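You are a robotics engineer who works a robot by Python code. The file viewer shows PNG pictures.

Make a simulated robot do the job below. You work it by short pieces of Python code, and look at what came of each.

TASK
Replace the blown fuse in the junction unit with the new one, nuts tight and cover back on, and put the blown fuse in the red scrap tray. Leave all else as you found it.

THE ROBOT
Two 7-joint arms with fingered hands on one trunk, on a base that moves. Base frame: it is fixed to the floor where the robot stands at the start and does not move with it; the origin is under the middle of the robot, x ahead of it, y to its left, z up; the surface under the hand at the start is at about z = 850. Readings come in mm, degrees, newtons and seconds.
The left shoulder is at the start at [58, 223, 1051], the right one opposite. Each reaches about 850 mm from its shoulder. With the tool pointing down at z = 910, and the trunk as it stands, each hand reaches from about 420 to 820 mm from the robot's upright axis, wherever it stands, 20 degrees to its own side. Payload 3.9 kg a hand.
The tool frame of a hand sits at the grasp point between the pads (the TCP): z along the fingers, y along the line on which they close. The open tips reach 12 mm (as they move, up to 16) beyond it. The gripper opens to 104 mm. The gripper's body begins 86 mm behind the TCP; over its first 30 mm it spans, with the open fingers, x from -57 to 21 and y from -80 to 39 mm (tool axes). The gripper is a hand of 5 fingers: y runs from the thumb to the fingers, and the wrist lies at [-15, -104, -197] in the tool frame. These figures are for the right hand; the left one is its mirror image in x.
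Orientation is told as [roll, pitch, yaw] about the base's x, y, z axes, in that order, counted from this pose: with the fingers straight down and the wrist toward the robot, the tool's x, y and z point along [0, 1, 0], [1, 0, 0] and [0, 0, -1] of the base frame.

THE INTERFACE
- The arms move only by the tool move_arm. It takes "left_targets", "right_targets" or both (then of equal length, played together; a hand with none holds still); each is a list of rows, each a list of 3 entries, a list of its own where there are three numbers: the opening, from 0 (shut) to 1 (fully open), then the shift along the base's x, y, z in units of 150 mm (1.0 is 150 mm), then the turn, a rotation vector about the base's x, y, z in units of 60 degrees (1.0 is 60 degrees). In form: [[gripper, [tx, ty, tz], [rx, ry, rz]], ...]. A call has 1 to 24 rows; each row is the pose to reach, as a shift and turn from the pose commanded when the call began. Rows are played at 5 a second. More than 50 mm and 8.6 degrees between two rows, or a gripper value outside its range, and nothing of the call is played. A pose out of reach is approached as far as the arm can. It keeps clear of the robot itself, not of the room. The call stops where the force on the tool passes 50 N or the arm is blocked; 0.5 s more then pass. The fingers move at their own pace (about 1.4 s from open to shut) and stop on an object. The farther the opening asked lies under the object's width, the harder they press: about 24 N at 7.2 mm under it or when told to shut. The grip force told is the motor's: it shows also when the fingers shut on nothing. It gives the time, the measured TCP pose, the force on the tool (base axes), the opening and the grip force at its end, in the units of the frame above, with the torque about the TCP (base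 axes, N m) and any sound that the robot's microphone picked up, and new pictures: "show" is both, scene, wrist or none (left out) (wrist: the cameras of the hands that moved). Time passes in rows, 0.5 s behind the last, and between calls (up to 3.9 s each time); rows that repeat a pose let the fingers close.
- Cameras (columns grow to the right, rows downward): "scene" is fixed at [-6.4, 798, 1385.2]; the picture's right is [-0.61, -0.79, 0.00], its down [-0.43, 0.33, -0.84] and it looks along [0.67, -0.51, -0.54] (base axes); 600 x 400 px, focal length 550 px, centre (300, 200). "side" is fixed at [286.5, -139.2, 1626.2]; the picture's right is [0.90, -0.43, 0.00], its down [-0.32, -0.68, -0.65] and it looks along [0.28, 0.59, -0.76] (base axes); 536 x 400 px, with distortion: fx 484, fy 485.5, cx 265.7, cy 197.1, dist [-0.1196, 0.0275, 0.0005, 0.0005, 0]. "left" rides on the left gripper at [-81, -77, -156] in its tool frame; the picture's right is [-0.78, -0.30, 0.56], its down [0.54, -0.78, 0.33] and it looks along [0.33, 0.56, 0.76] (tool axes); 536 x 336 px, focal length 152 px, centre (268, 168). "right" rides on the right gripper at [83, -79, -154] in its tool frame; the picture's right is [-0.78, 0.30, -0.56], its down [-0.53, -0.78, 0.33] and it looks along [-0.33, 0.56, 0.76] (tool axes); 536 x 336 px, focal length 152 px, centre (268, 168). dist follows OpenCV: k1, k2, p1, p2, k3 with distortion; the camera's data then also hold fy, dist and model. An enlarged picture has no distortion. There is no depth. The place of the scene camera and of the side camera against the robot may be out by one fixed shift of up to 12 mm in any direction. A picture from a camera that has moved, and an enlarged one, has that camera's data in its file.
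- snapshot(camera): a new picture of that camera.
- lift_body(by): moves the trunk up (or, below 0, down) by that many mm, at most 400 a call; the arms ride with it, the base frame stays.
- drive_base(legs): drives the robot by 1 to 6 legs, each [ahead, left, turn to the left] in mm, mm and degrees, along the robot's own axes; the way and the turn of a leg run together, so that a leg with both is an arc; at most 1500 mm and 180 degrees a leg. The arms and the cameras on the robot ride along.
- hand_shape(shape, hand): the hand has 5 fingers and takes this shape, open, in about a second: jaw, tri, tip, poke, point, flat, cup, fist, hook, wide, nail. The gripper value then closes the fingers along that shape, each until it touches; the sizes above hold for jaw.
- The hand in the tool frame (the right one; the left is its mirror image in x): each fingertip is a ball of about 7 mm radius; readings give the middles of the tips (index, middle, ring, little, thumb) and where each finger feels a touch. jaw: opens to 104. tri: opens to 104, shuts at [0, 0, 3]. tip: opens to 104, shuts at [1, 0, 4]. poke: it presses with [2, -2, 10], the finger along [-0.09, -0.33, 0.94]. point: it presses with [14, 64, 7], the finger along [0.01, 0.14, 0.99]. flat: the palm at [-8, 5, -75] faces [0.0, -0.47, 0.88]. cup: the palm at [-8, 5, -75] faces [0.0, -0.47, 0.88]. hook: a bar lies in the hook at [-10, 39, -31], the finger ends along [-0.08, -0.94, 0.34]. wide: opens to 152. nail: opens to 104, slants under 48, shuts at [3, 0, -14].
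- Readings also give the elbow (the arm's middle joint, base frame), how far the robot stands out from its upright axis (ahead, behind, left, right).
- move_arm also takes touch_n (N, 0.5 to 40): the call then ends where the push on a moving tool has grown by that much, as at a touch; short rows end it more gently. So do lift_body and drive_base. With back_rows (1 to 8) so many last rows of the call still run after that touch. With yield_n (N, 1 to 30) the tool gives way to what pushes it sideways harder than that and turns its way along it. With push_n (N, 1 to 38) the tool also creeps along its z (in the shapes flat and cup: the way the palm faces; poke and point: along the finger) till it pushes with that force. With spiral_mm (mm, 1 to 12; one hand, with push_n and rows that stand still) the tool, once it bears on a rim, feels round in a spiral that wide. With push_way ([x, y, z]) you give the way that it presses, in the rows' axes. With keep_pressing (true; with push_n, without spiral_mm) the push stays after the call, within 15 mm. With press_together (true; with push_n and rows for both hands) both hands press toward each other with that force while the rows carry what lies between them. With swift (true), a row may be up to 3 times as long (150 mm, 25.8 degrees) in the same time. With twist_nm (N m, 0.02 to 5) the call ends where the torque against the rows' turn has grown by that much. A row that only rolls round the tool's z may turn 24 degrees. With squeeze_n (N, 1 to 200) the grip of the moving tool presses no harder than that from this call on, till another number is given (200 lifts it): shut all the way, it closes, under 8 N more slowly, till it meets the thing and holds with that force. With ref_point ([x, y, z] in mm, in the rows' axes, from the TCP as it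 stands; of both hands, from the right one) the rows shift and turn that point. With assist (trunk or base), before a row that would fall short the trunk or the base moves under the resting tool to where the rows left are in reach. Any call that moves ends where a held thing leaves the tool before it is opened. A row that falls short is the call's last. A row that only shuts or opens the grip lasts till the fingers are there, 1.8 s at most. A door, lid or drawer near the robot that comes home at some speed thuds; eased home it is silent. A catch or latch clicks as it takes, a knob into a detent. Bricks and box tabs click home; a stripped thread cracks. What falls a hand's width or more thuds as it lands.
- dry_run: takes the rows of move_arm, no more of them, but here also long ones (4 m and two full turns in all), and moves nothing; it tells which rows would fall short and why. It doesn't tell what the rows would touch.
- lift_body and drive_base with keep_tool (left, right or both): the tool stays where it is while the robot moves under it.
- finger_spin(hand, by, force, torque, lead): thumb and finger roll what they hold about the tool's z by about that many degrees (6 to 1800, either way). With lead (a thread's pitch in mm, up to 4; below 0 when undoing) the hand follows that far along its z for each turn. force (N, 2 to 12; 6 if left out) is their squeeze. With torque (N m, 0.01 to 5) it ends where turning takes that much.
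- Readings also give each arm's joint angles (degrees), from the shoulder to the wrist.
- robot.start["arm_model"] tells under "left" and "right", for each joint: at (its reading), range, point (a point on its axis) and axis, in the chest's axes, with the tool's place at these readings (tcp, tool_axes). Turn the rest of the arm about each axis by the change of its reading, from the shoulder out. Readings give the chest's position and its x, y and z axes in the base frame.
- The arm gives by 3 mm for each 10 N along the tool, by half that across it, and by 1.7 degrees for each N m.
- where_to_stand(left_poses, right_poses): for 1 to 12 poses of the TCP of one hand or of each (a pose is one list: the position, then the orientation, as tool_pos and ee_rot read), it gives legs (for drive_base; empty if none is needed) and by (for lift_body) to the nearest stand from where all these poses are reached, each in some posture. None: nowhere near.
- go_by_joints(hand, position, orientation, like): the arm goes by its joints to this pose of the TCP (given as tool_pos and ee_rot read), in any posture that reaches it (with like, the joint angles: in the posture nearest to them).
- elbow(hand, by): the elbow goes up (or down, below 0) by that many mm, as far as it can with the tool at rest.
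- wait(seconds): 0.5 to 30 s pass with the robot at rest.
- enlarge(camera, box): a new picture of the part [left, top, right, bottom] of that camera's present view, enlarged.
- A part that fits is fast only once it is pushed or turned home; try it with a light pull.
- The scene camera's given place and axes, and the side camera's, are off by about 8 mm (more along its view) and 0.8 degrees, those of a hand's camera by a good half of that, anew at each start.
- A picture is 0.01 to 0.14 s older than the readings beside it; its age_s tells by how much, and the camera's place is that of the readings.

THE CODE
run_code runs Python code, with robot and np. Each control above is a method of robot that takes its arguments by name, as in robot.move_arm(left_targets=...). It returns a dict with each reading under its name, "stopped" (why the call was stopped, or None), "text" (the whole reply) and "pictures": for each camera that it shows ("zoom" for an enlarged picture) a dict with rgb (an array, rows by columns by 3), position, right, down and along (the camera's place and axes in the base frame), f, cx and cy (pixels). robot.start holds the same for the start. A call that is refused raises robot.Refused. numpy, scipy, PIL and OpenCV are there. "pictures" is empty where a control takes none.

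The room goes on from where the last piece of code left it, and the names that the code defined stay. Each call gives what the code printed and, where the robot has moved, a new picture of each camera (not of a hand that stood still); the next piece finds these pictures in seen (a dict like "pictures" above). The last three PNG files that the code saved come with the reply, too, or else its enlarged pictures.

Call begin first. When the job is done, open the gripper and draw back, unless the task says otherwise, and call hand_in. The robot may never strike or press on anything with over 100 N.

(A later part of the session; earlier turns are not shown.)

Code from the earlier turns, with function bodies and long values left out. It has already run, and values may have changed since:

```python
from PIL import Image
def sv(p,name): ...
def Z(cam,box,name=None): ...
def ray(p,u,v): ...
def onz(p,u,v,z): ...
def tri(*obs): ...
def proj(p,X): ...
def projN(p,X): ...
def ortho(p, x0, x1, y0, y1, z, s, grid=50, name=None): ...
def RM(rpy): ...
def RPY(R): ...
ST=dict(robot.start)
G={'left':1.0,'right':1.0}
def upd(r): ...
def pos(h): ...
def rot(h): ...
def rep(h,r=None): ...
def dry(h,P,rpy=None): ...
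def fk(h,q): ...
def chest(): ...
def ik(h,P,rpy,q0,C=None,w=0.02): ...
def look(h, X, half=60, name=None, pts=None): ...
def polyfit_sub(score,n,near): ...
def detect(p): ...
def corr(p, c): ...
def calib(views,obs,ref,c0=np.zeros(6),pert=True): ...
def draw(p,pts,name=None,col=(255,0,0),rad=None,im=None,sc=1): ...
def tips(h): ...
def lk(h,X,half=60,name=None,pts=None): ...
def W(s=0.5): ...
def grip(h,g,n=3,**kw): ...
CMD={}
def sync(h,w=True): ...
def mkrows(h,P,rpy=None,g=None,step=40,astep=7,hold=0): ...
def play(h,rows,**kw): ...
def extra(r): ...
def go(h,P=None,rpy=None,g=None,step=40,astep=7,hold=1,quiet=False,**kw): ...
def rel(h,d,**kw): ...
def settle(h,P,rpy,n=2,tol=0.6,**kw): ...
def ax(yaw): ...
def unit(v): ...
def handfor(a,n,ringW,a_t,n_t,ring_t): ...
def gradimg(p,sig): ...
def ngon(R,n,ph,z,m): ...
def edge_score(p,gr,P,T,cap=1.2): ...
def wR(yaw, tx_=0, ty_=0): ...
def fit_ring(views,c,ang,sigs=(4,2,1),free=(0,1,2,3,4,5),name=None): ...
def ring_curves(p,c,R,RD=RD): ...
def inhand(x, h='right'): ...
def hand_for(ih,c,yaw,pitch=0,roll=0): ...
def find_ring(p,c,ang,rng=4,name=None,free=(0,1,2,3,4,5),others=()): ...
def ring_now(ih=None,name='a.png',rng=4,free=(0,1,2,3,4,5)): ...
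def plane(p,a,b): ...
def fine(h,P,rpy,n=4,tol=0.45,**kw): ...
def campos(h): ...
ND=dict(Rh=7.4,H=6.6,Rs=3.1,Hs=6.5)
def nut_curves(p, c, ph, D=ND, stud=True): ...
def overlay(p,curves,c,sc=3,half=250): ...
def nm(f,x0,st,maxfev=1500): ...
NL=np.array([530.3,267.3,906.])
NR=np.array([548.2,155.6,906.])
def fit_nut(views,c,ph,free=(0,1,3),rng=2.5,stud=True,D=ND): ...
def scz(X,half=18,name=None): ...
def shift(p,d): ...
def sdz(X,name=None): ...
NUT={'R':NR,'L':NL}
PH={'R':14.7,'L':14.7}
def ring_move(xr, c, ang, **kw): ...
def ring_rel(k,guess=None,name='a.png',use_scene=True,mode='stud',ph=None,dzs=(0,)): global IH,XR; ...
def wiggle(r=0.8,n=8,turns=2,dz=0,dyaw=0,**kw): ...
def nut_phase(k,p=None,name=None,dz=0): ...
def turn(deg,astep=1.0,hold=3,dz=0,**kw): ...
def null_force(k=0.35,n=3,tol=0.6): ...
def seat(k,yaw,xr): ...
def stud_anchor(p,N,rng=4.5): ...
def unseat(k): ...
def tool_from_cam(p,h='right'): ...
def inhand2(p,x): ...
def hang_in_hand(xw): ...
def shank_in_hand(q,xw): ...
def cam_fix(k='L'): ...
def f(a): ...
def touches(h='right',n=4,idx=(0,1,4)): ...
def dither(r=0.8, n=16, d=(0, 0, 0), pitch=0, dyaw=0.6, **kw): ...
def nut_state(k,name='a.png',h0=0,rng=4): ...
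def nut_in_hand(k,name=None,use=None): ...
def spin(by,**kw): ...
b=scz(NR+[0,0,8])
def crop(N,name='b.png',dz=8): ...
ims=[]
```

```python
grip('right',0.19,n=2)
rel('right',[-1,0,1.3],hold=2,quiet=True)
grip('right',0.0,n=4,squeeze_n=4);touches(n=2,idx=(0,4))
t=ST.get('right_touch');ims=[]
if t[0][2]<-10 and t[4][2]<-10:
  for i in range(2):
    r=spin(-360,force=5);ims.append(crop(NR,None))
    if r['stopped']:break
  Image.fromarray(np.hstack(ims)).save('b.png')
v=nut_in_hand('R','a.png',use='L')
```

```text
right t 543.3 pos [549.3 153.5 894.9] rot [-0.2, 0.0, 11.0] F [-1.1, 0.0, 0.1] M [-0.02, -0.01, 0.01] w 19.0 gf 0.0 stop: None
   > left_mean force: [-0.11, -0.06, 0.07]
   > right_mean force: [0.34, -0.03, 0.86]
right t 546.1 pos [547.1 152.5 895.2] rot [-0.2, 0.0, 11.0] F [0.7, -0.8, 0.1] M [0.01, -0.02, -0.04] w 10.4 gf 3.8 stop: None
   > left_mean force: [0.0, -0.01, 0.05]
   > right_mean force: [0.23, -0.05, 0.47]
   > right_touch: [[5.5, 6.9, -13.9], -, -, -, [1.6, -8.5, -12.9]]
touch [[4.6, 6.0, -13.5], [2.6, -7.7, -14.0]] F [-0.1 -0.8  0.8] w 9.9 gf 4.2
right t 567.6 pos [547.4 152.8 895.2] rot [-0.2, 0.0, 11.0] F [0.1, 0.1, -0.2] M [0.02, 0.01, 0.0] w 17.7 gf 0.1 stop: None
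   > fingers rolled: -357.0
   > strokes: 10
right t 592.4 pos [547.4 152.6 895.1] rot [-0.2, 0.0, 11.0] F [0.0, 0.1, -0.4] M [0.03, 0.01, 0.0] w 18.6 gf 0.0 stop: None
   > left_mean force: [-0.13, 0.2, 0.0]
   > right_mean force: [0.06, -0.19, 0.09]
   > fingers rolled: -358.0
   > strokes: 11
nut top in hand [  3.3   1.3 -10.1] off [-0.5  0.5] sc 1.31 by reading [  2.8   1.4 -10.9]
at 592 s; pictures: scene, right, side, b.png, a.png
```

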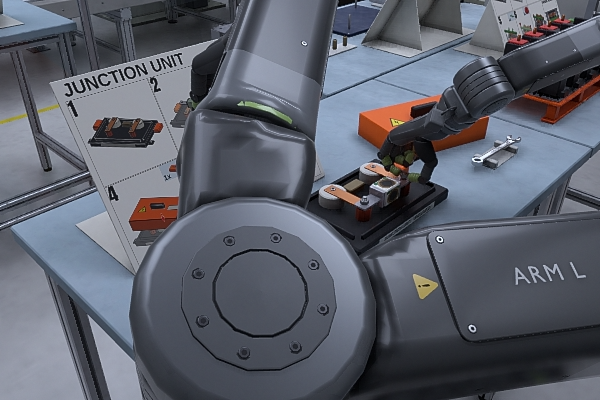

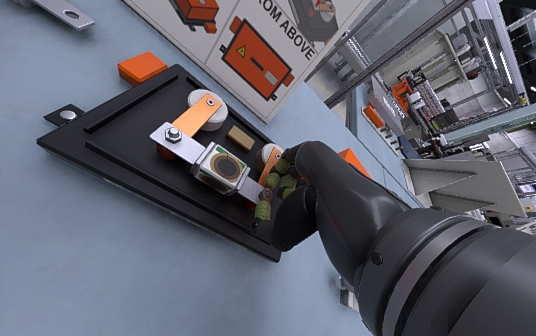

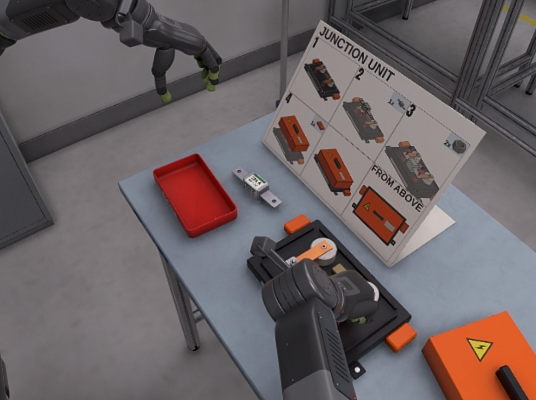

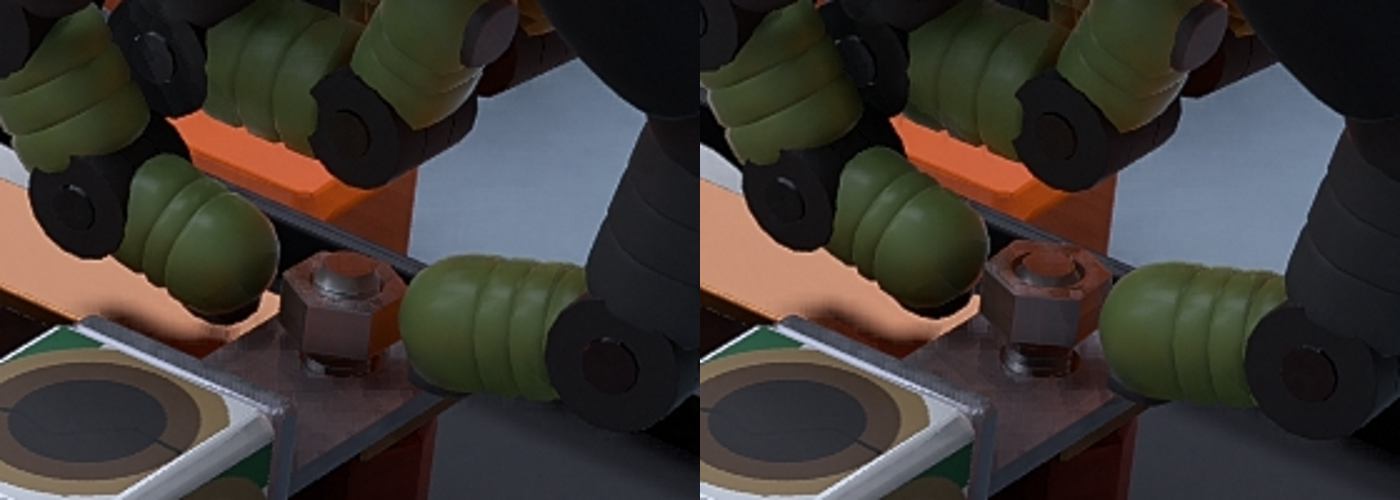

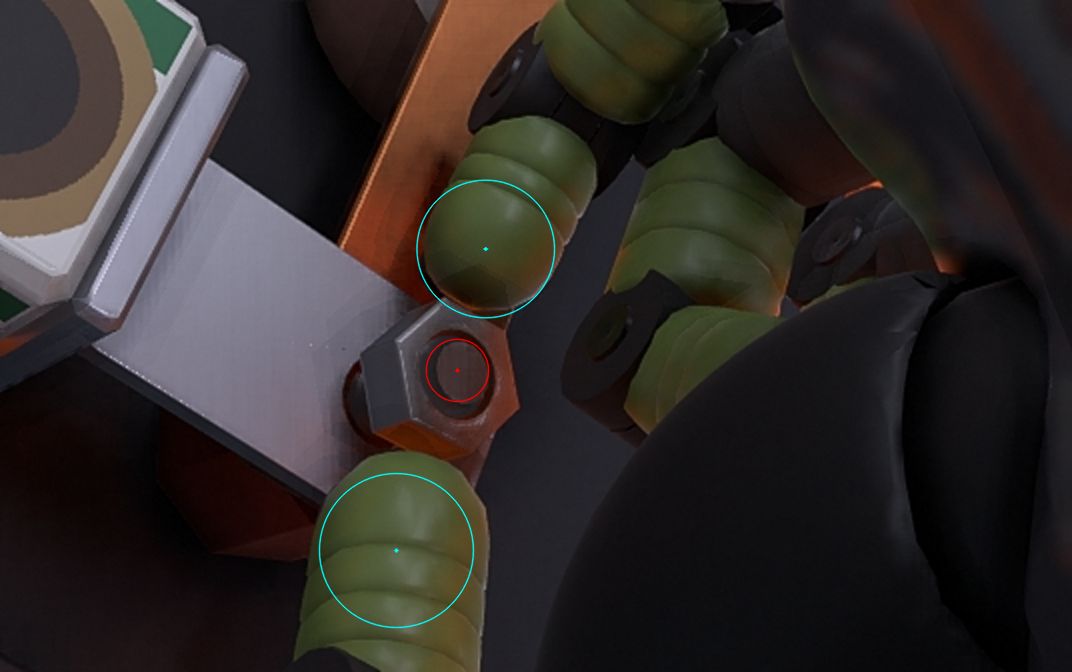

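```python
rel('right',[0.7,0,0.3],hold=2,quiet=True)
r=spin(-540,force=5,lead=-1.9)
crop(NR,'b.png',dz=10);lk('right',NR+[0,0,8],half=16,name='a.png');
```

```text
right t 629.2 pos [553.8 159.3 902.2] rot [0.1, 0.4, 31.1] F [1.3, 0.0, 0.3] M [0.0, -0.02, 0.0] w 10.3 gf 2.6 stop: it has come off its thread and is still held
   > right_touch: [[2.4, -3.1, -12.8], -, -, -, [0.4, -15.8, -16.3]]
   > fingers rolled: -140.0
   > strokes: 2
at 629 s; pictures: scene, right, side, b.png, a.png
```

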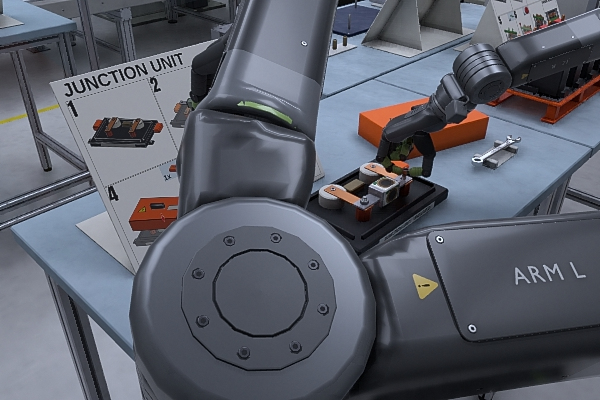

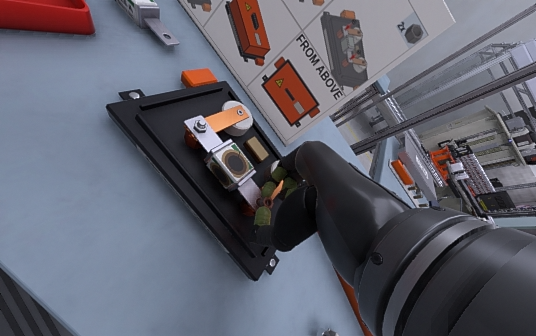

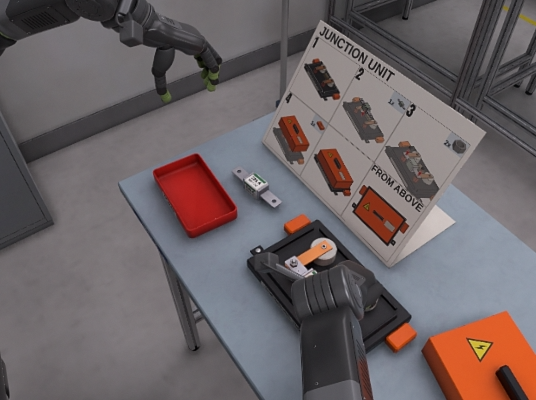

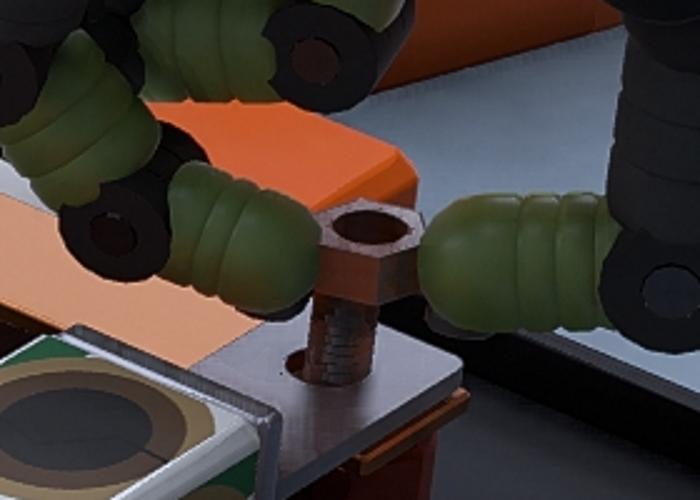

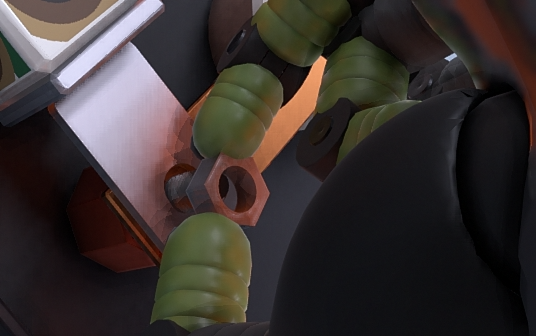

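```python
print(ST['right_fingertips']);G['right']=0.0
rel('right',[0,0,6],step=2,hold=2,squeeze_n=4,touch_n=3)
a=crop(NR,None,dz=14)
rel('right',[0,0,14],step=4,hold=2);W();print(ST['right_fingertips'])
b=crop(NR,None,dz=24);Image.fromarray(np.hstack([a,b])).save('b.png')
lk('right',pos('right')+[0,0,14],half=16,name='a.png');
```

```text
[[4.5, 1.6, -13.5], [-7.9, -2.9, -54.1], [-24.9, -6.6, -61.4], [-37.4, -7.4, -66.7], [0.9, -23.3, -15.8]]
right t 630.4 pos [553.4 160.8 908.2] rot [0.1, 0.5, 31.1] F [-1.3, -0.1, -1.0] M [-0.01, 0.03, -0.01] w 10.2 gf 2.7 stop: None
   > left_mean force: [-0.09, 0.14, -0.04]
   > right_mean force: [0.1, 0.0, -0.13]
   > right_touch: [[1.6, -2.2, -14.2], -, -, -, [1.1, -16.6, -15.3]]
right t 631.8 pos [553.1 159.7 924.3] rot [0.1, 0.4, 31.1] F [-0.7, -0.1, -1.0] M [0.02, 0.0, 0.0] w 10.2 gf 3.0 stop: None
   > left_mean force: [0.41, -0.09, 0.03]
   > right_mean force: [-0.29, -0.47, -0.02]
   > right_touch: [[2.0, -2.5, -13.5], -, -, -, [0.9, -15.9, -15.8]]
[[4.5, 1.6, -13.5], [-7.9, -2.9, -54.1], [-24.9, -6.6, -61.4], [-37.4, -7.4, -66.7], [0.9, -23.3, -15.8]]
at 632 s; pictures: scene, right, side, b.png, a.png
```

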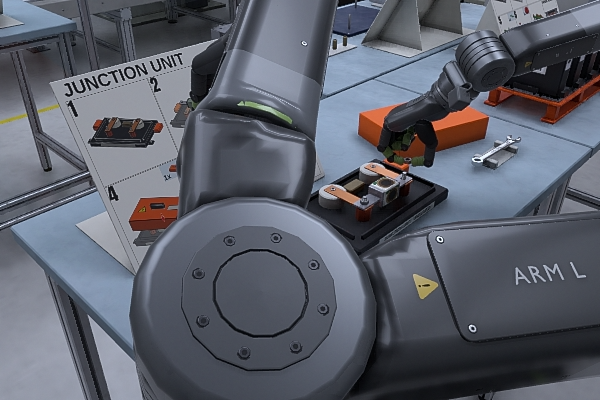

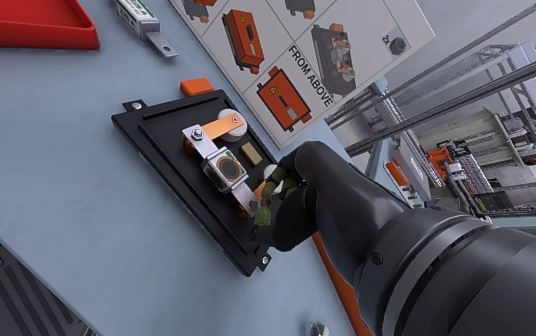

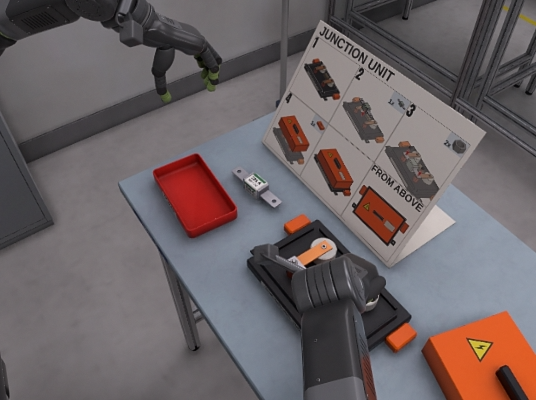

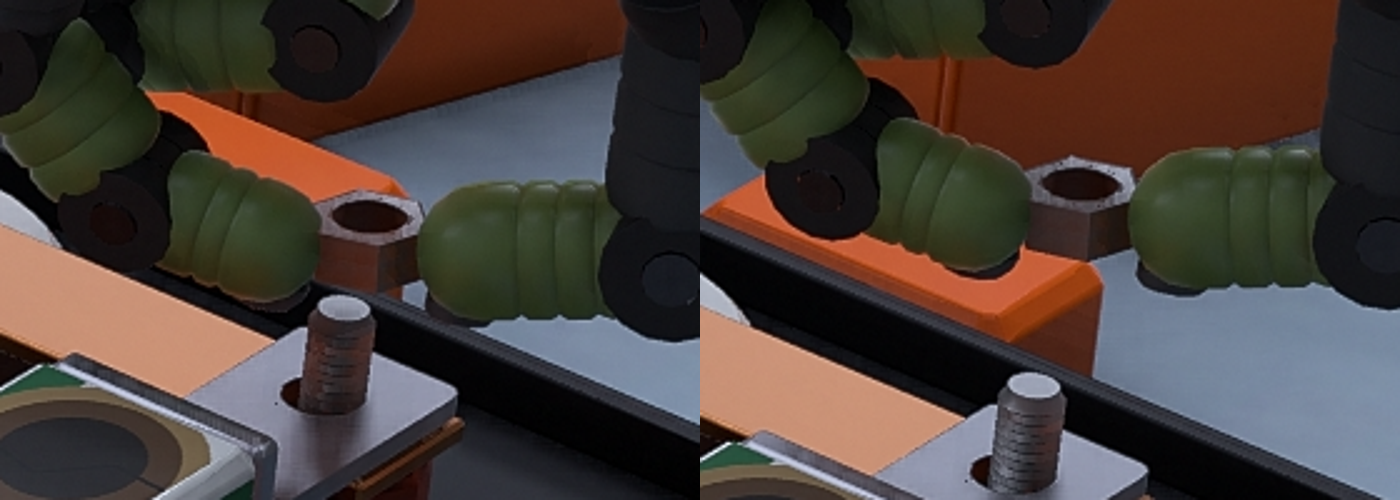

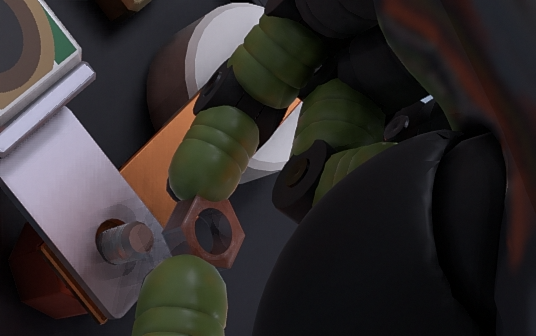

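```python
rel('right',[0,0,25],step=8,quiet=True)
go('right',[520,30,945],[0,0,9],step=20,astep=4,quiet=True)
go('right',[505,15,858],[0,0,9],step=15,hold=1,quiet=True)
go('right',[505,15,840],None,step=1.5,touch_n=2,hold=1);W();rep('right');extra(ST)
PA=np.array([497,14,853.]);a=crop(PA,None,dz=3)
lk('right',pos('right')+[0,0,10],half=16,name='a.png');Image.fromarray(a).save('b.png')
```

```text
right t 640.3 pos [503.9  14.5 842.8] rot [-0.1, -0.1, 9.3] F [-0.4, 0.8, 1.5] M [0.02, 0.0, 0.0] w 8.3 gf 2.8 stop: stopped in row 13 (right hand): the force on the tool changed by as much as was asked; the commanded pose now lies on the row's line, as far along as the tool got
   > right_touch: [[3.6, -3.0, -14.6], -, -, -, [1.0, -16.7, -15.0]]
   > stopped in row 13 (right hand): the force on the tool changed by as much as was asked; the commanded pose now lies on the row's line, as far along as the tool got
right t 640.8 pos [504.   14.4 842.8] rot [-0.1, -0.1, 9.3] F [0.0, -0.6, 0.5] M [0.01, 0.02, 0.0] w 8.3 gf 3.4 stop: None
   > left_mean force: [0.15, 0.05, -0.03]
   > right_mean force: [-0.2, 0.21, 0.39]
   > right_touch: [[4.8, -2.6, -14.6], -, -, -, [0.9, -17.1, -14.7]]
at 641 s; pictures: scene, right, side, a.png, b.png
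```

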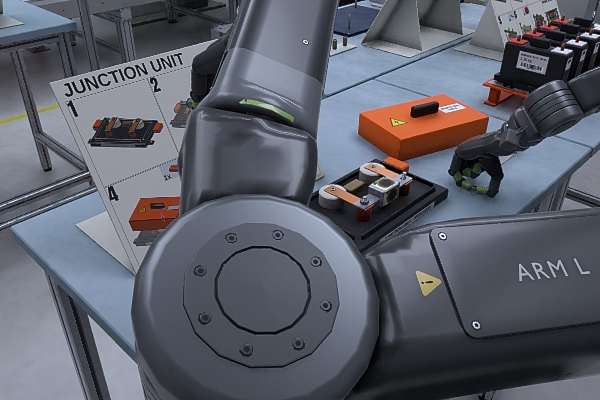

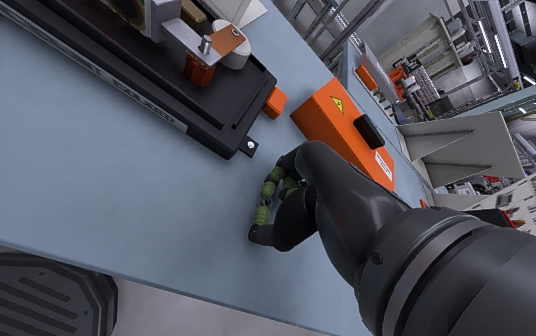

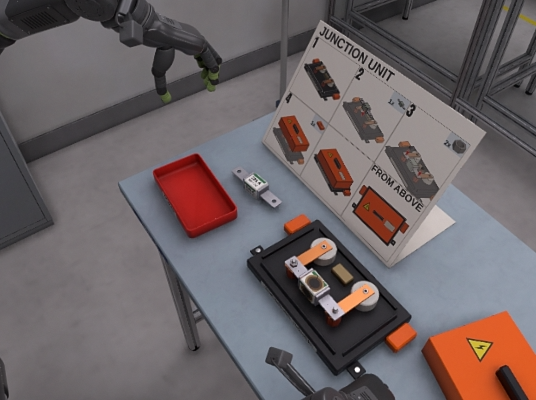

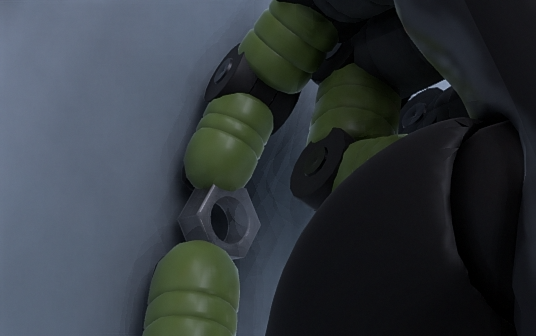

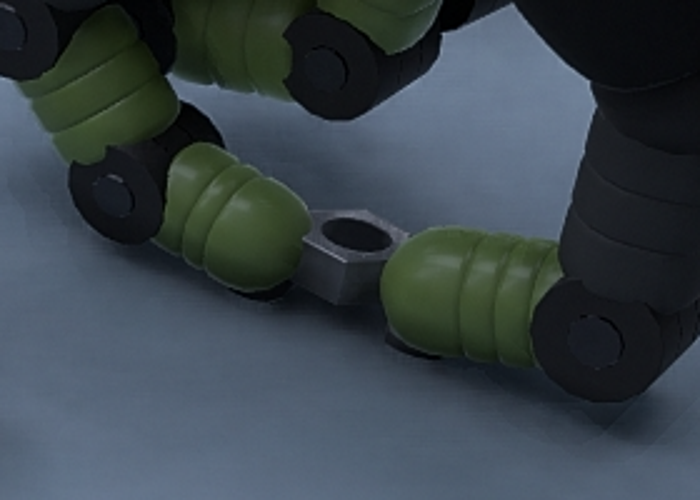

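```python
r=play('right',[[g,[0,0,0],[0,0,0]] for g in (0.16,0.16,0.16)]);print(ST['right_fingertips']);a=crop(PA,None,dz=3)
r=play('right',[[g,[0,0,0],[0,0,0]] for g in (0.25,0.25,0.32,0.32)]);print(ST['right_fingertips']);b=crop(PA,None,dz=3)
Image.fromarray(np.hstack([a,b])).save('b.png')
rel('right',[0,0,25],step=6,hold=2);W()
lk('right',PA,half=16,name='a.png');
```

```text
[[3.5, 5.2, -13.3], [-8.6, -3.0, -53.2], [-25.4, -4.8, -60.2], [-37.4, -7.4, -66.7], [1.5, -20.8, -15.1]]
[[2.1, 23.8, -14.3], [-9.4, -3.3, -47.0], [-25.4, -7.1, -55.5], [-36.5, -7.6, -62.4], [2.1, -24.0, -15.1]]
right t 646.1 pos [504.7  14.7 867.5] rot [-0.1, -0.1, 9.3] F [-0.3, 0.6, -1.2] M [0.02, -0.02, 0.0] w 33.6 gf 0.0 stop: None
   > left_mean force: [-0.38, 0.28, -0.26]
   > right_mean force: [-0.28, 0.0, -0.27]
at 647 s; pictures: scene, right, side, b.png, a.png
```

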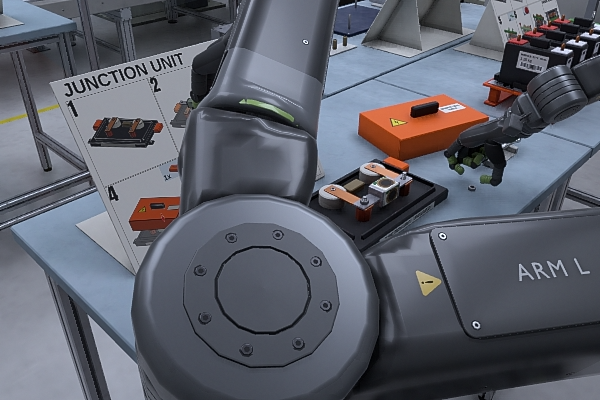

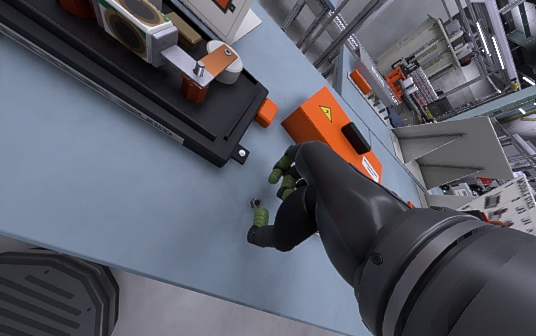

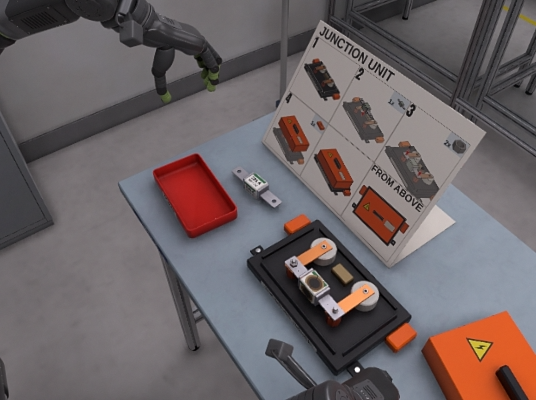

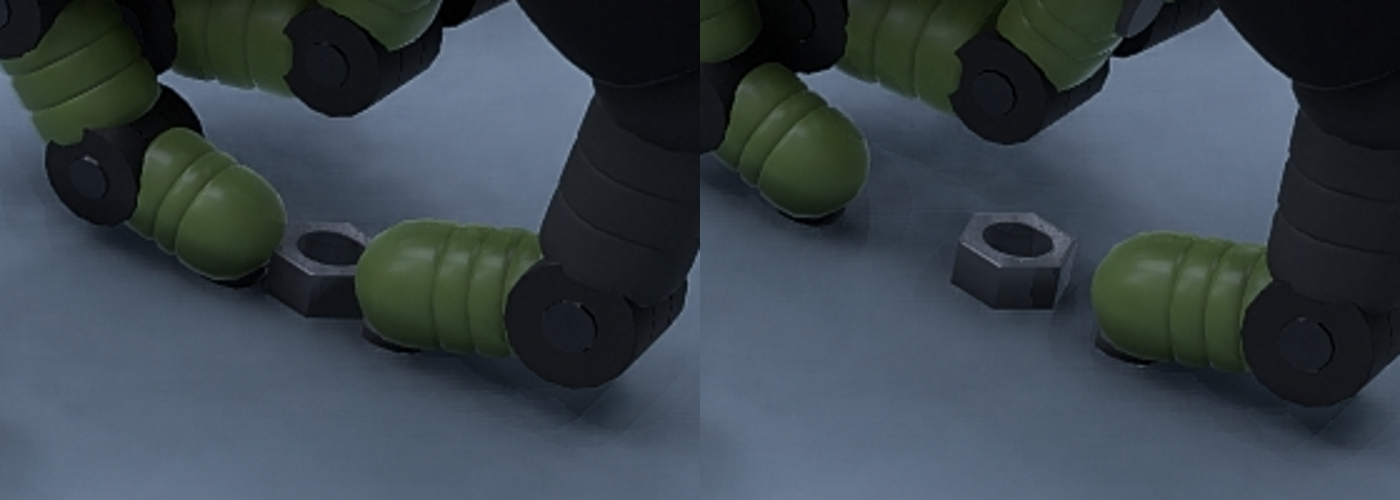

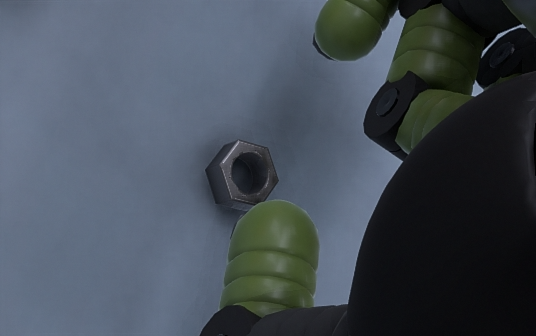

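```python
PA_pos=onz(lk('right',PA,half=16),251,169,856.5);print(PA_pos)
rel('right',[0,0,75],step=20,quiet=True,g=0.21)
go('right',[530,262,945],[0,0,11],step=25,quiet=True)
sync('right')
go('right',[530.9,264.2,912],[0,0,11],step=8,hold=2);W()
def nut_in_hand2(k,name=None,dz=0):
    N=NUT[k];p=lk('right',N+[0,0,3],half=16)
    D=dict(ND,Hs=ND['Hs']-dz);x,s=fit_nut([p],N+[0,0,dz],PH[k],free=(0,1,3),rng=3,D=D);off=x[:3]-N-[0,0,dz];q=shift(p,off)
    Pt,Rt=tool_from_cam(q);v=Rt.T@(N-Pt);print('seat top in hand',v,'off',off[:2],'ph %.0f sc %.2f'%(x[3]%60,s),'by reading',rot('right').T@(N-pos('right')))
    if name: Image.fromarray(overlay(q,[nut_curves(q,N+[0,0,dz],x[3],D)],N+[0,0,3],3,300)).save(name)
    return v
v=nut_in_hand2('L','a.png');crop(NL,'b.png');
```

```text
[502.3  12.1 856.5]
right t 652.5 pos [528.8 263.3 912.7] rot [-0.1, 0.1, 11.2] F [0.5, -0.1, -0.8] M [-0.01, 0.02, -0.02] w 21.1 gf 0.0 stop: None
   > left_mean force: [-0.11, 0.23, 0.09]
   > right_mean force: [0.12, -0.11, -0.28]
seat top in hand [2.6 1.  6.9] off [-0.3 -0. ] ph 49 sc 0.65 by reading [3.1 2.3 6.6]
at 653 s; pictures: scene, right, side, a.png, b.png
```

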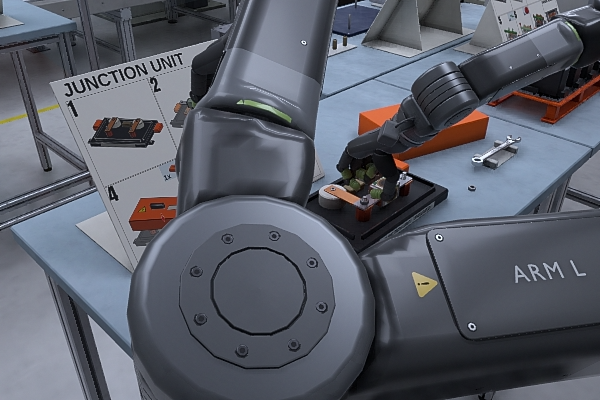

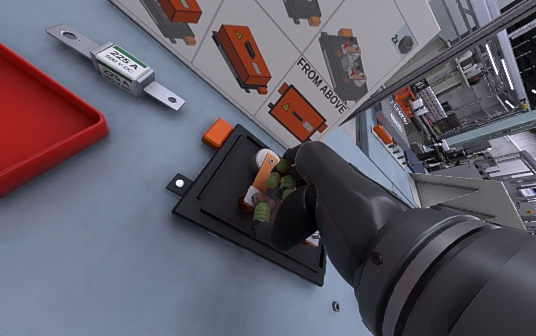

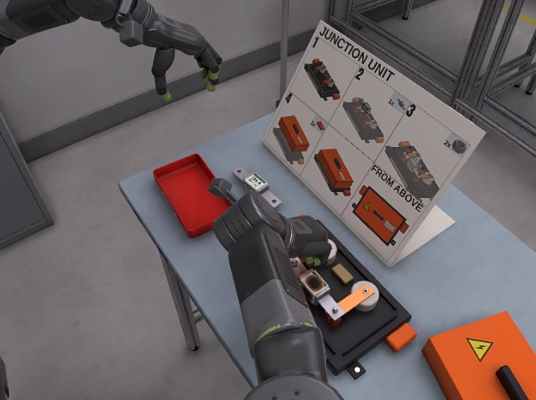

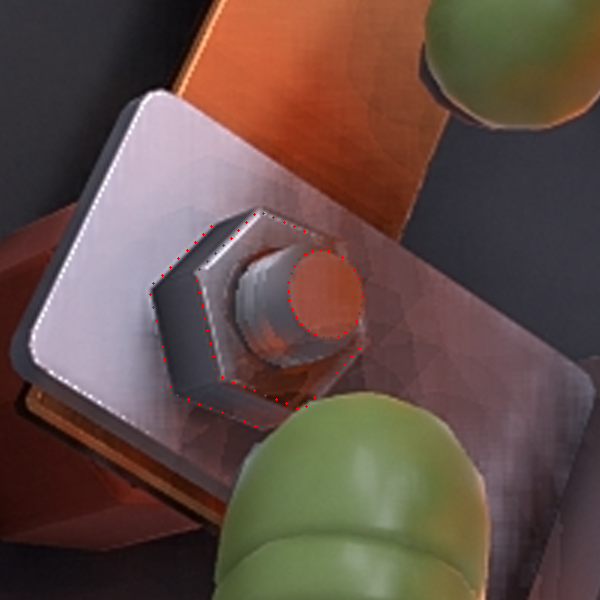

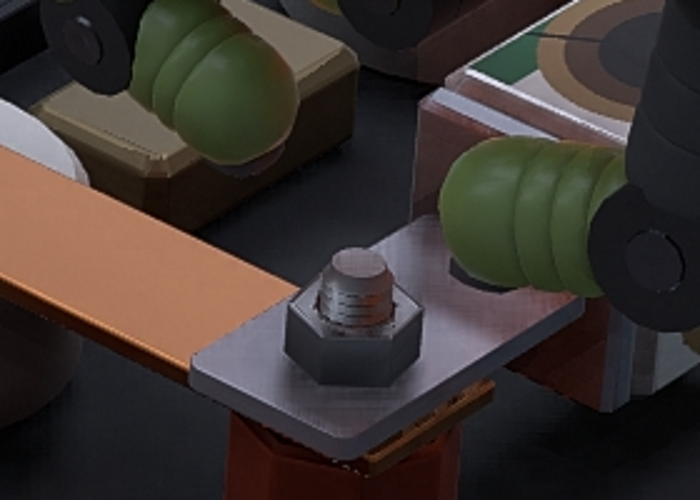

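```python
PH['L']=49
rel('right',rot('right')@(v-[3.3,0.4,-10.3]),step=3,touch_n=3,hold=2,g=0.19);W()
v=nut_in_hand2('L')
def pinch_ok():
    grip('right',0.0,n=4,squeeze_n=4);touches(n=2,idx=(0,4));t=ST.get('right_touch')
    return t is not None and t[0] is not None and t[4] is not None and t[0][2]<-9.5 and t[4][2]<-9.5
ok=pinch_ok();print(ok)
ims=[crop(NL,None)]
if ok:
    r=spin(-360,force=5);ims.append(crop(NL,None))
Image.fromarray(np.hstack(ims)).save('b.png')
```

```text
right t 654.8 pos [530.5 262.9 897.5] rot [-0.1, 0.1, 11.2] F [-0.4, 0.2, 0.3] M [0.01, -0.02, 0.02] w 20.3 gf 0.1 stop: None
   > left_mean force: [0.12, -0.06, -0.13]
   > right_mean force: [0.09, -0.06, 0.3]
seat top in hand [ 4.  -0.  -9.5] off [ 0.3 -0.7] ph 49 sc 0.61 by reading [ 4.2  0.8 -8.5]
right t 656.9 pos [530.2 263.6 898. ] rot [-0.1, 0.1, 11.2] F [0.5, 1.0, 1.6] M [-0.02, 0.02, 0.02] w 7.6 gf 3.7 stop: None
   > left_mean force: [-0.22, 0.03, 0.16]
   > right_mean force: [0.53, 0.1, 0.69]
   > right_touch: [[1.9, 5.2, -8.3], -, -, -, [4.0, -8.6, -10.1]]
touch [[1.4, 4.7, -7.9], [4.0, -8.2, -10.1]] F [0.5 0.1 2.4] w 7.6 gf 4.2
False
at 658 s; pictures: scene, right, side, b.png
```

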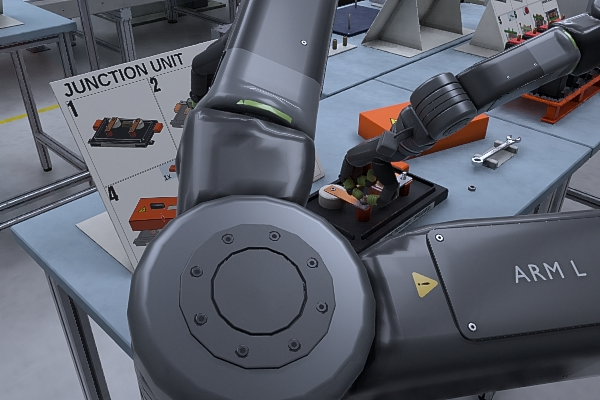

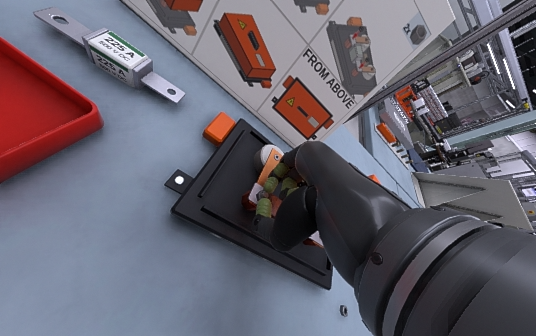

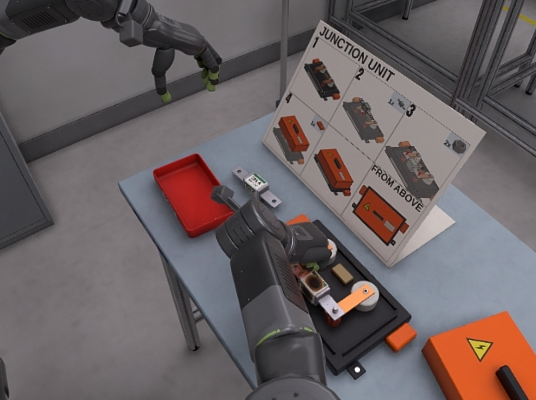

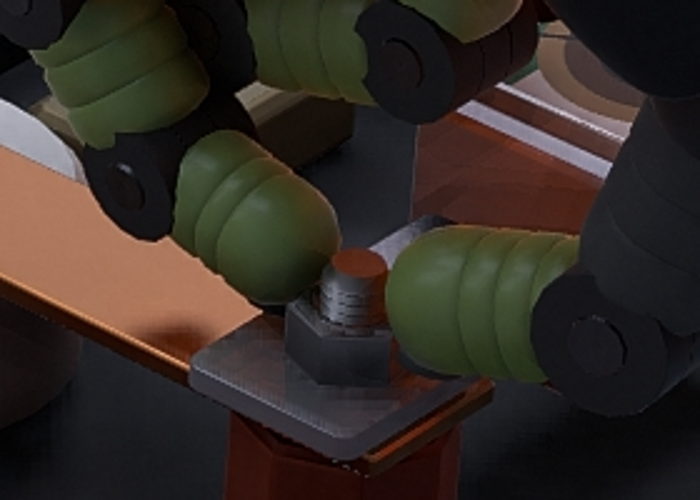

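```python
grip('right',0.18,n=2)
rel('right',[0,0.5,-2.0],hold=2,quiet=True);W();v=nut_in_hand2('L')
ok=pinch_ok();print(ok)
ims=[crop(NL,None)]
if ok and ST['right_touch'][0][2]<-10.5:
    r=spin(-360,force=5);ims.append(crop(NL,None))
Image.fromarray(np.hstack(ims)).save('b.png')
```

```text
right t 659.7 pos [530.4 263.3 896.5] rot [-0.1, 0.1, 11.2] F [0.1, -0.2, -0.8] M [-0.03, -0.04, -0.01] w 18.4 gf 0.0 stop: None
   > left_mean force: [0.18, 0.05, -0.1]
   > right_mean force: [0.16, 0.01, 0.98]
seat top in hand [  3.5  -0.1 -10.7] off [ 0.3 -0.5] ph 48 sc 0.65 by reading [  4.   -0.8 -11.7]
right t 662.5 pos [531.1 263.9 895.6] rot [-0.1, 0.1, 11.2] F [-1.9, -0.7, 0.6] M [-0.03, 0.0, 0.04] w 9.1 gf 4.4 stop: None
   > left_mean force: [0.28, 0.1, 0.03]
   > right_mean force: [-0.73, -0.5, 0.39]
   > right_touch: [[3.3, 5.2, -11.3], -, -, -, [3.3, -7.5, -12.1]]
touch [[2.5, 5.4, -11.6], [2.9, -8.4, -13.6]] F [-1.5 -0.3  1.4] w 9.1 gf 3.8
True
right t 687.9 pos [530.8 262.9 895.1] rot [-0.1, 0.1, 11.2] F [-0.5, 0.3, -0.4] M [0.01, -0.03, 0.04] w 16.5 gf 0.1 stop: None
   > fingers rolled: -363.0
   > strokes: 12
at 688 s; pictures: scene, right, side, b.png
```

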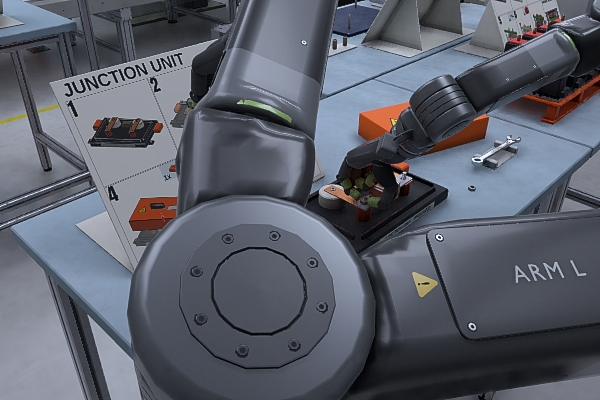

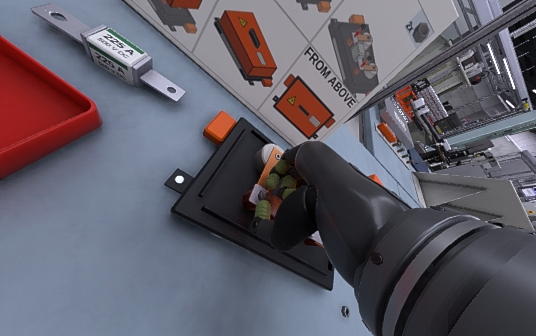

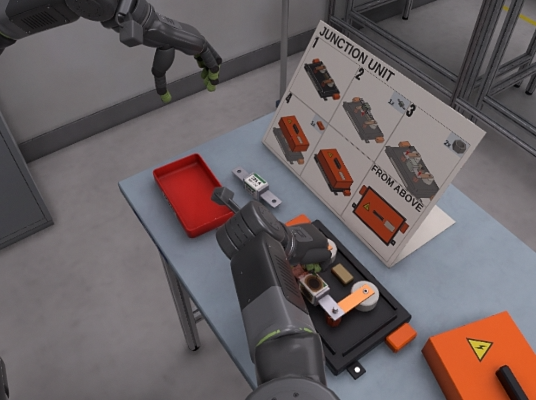

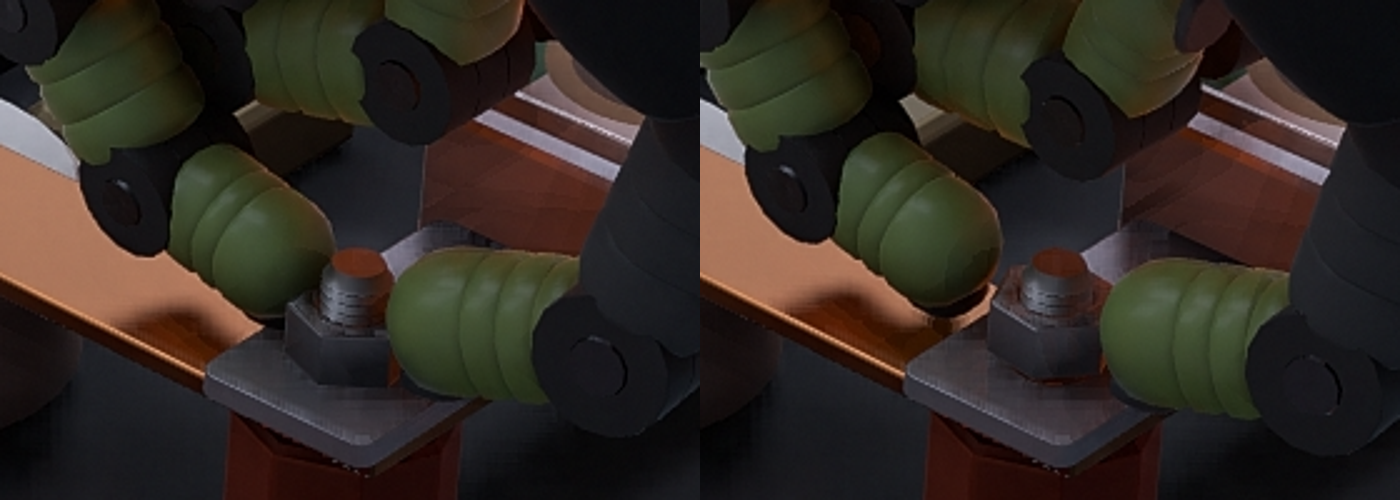

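```python
rel('right',[-0.6,0,0.7],hold=2,quiet=True)
ok=pinch_ok();print(ok);ims=[]
if ok:
  for i in range(2):
    r=spin(-360,force=5);ims.append(crop(NL,None))
    if r['stopped']:break
  Image.fromarray(np.hstack(ims)).save('b.png')
lk('right',NL+[0,0,8],half=16,name='a.png');
```

```text
right t 690.1 pos [530.8 263.4 896.9] rot [-0.1, 0.1, 11.2] F [0.6, -0.5, 0.8] M [0.02, 0.01, 0.02] w 9.7 gf 3.9 stop: None
   > left_mean force: [-0.02, 0.12, -0.05]
   > right_mean force: [-0.03, -0.28, 0.11]
   > right_touch: [[4.9, 6.7, -12.6], -, -, -, [4.9, -8.0, -14.3]]
touch [[3.8, 6.0, -13.0], [5.1, -7.6, -14.0]] F [ 0.6 -0.6  0.5] w 9.9 gf 4.8
True
right t 711.6 pos [530.5 263.8 896.7] rot [-0.1, 0.1, 11.3] F [-0.3, -0.6, -0.1] M [-0.01, 0.01, 0.02] w 17.7 gf 0.0 stop: None
   > fingers rolled: -357.0
   > strokes: 10
right t 736.4 pos [530.7 263.5 896.7] rot [-0.1, 0.0, 11.2] F [-0.5, 0.3, -0.9] M [0.0, -0.01, -0.01] w 17.8 gf 0.1 stop: None
   > left_mean force: [0.06, -0.02, -0.01]
   > right_mean force: [-0.6, -0.64, 0.49]
   > fingers rolled: -359.0
   > strokes: 11
at 736 s; pictures: scene, side, b.png, a.png
```

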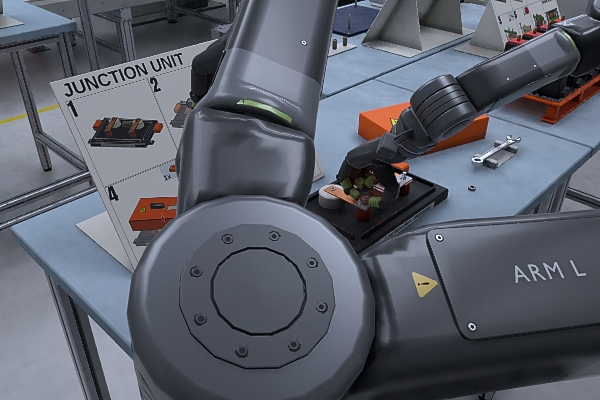

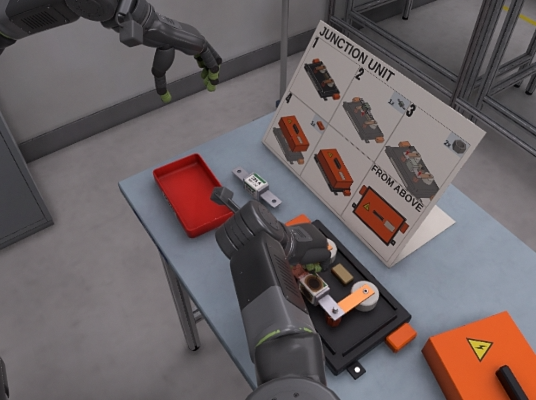

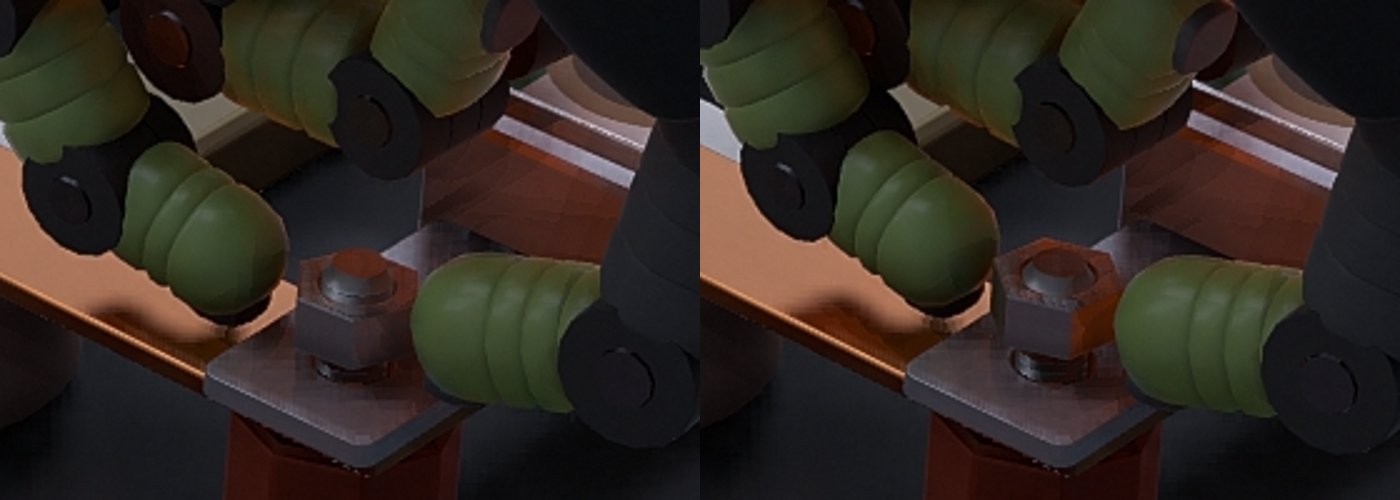

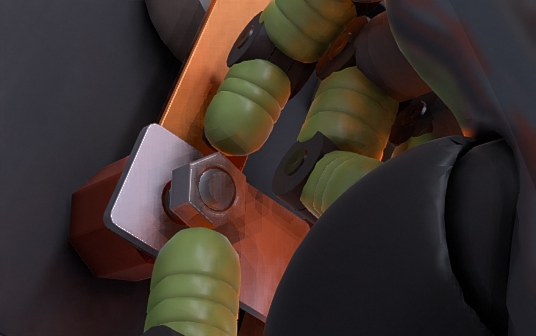

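```python
r=spin(-200,force=5);a=crop(NL,None)
ok=pinch_ok()
r=rel('right',[0,0,4],step=0.8,touch_n=2.0,hold=2)
b=crop(NL,None);Image.fromarray(np.hstack([a,b])).save('b.png')
```

```text
right t 751.4 pos [530.4 263.5 896.5] rot [0.2, -0.1, 11.4] F [-0.8, -0.7, -0.7] M [-0.01, 0.02, 0.0] w 17.7 gf 0.0 stop: None
   > left_mean force: [-0.14, -0.01, -0.12]
   > right_mean force: [-0.41, -0.3, 0.13]
   > fingers rolled: -197.0
   > strokes: 6
right t 753.1 pos [530.3 261.8 895.6] rot [0.2, -0.1, 11.4] F [0.7, -1.3, -0.2] M [0.03, 0.0, 0.0] w 10.1 gf 3.1 stop: None
   > left_mean force: [0.17, -0.18, -0.06]
   > right_mean force: [0.0, -0.75, 0.08]
   > right_touch: [[6.0, 6.8, -13.7], -, -, -, [5.2, -8.0, -14.7]]
touch [[6.7, 7.4, -13.8], [4.9, -7.4, -15.2]] F [ 0.2 -1.8 -0.1] w 10.2 gf 3.2
right t 755.7 pos [530.1 263.1 896.4] rot [0.2, -0.1, 11.4] F [-0.2, -1.9, 0.7] M [0.01, -0.02, 0.02] w 10.1 gf 3.8 stop: stopped in row 5 (right hand): the force on the tool changed by as much as was asked; the commanded pose now lies on the row's line, as far along as the tool got
   > right_touch: [[4.9, 6.0, -13.3], -, -, -, [5.0, -9.4, -15.6]]
   > stopped in row 5 (right hand): the force on the tool changed by as much as was asked; the commanded pose now lies on the row's line, as far along as the tool got
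at 756 s; pictures: scene, right, side, b.png
```

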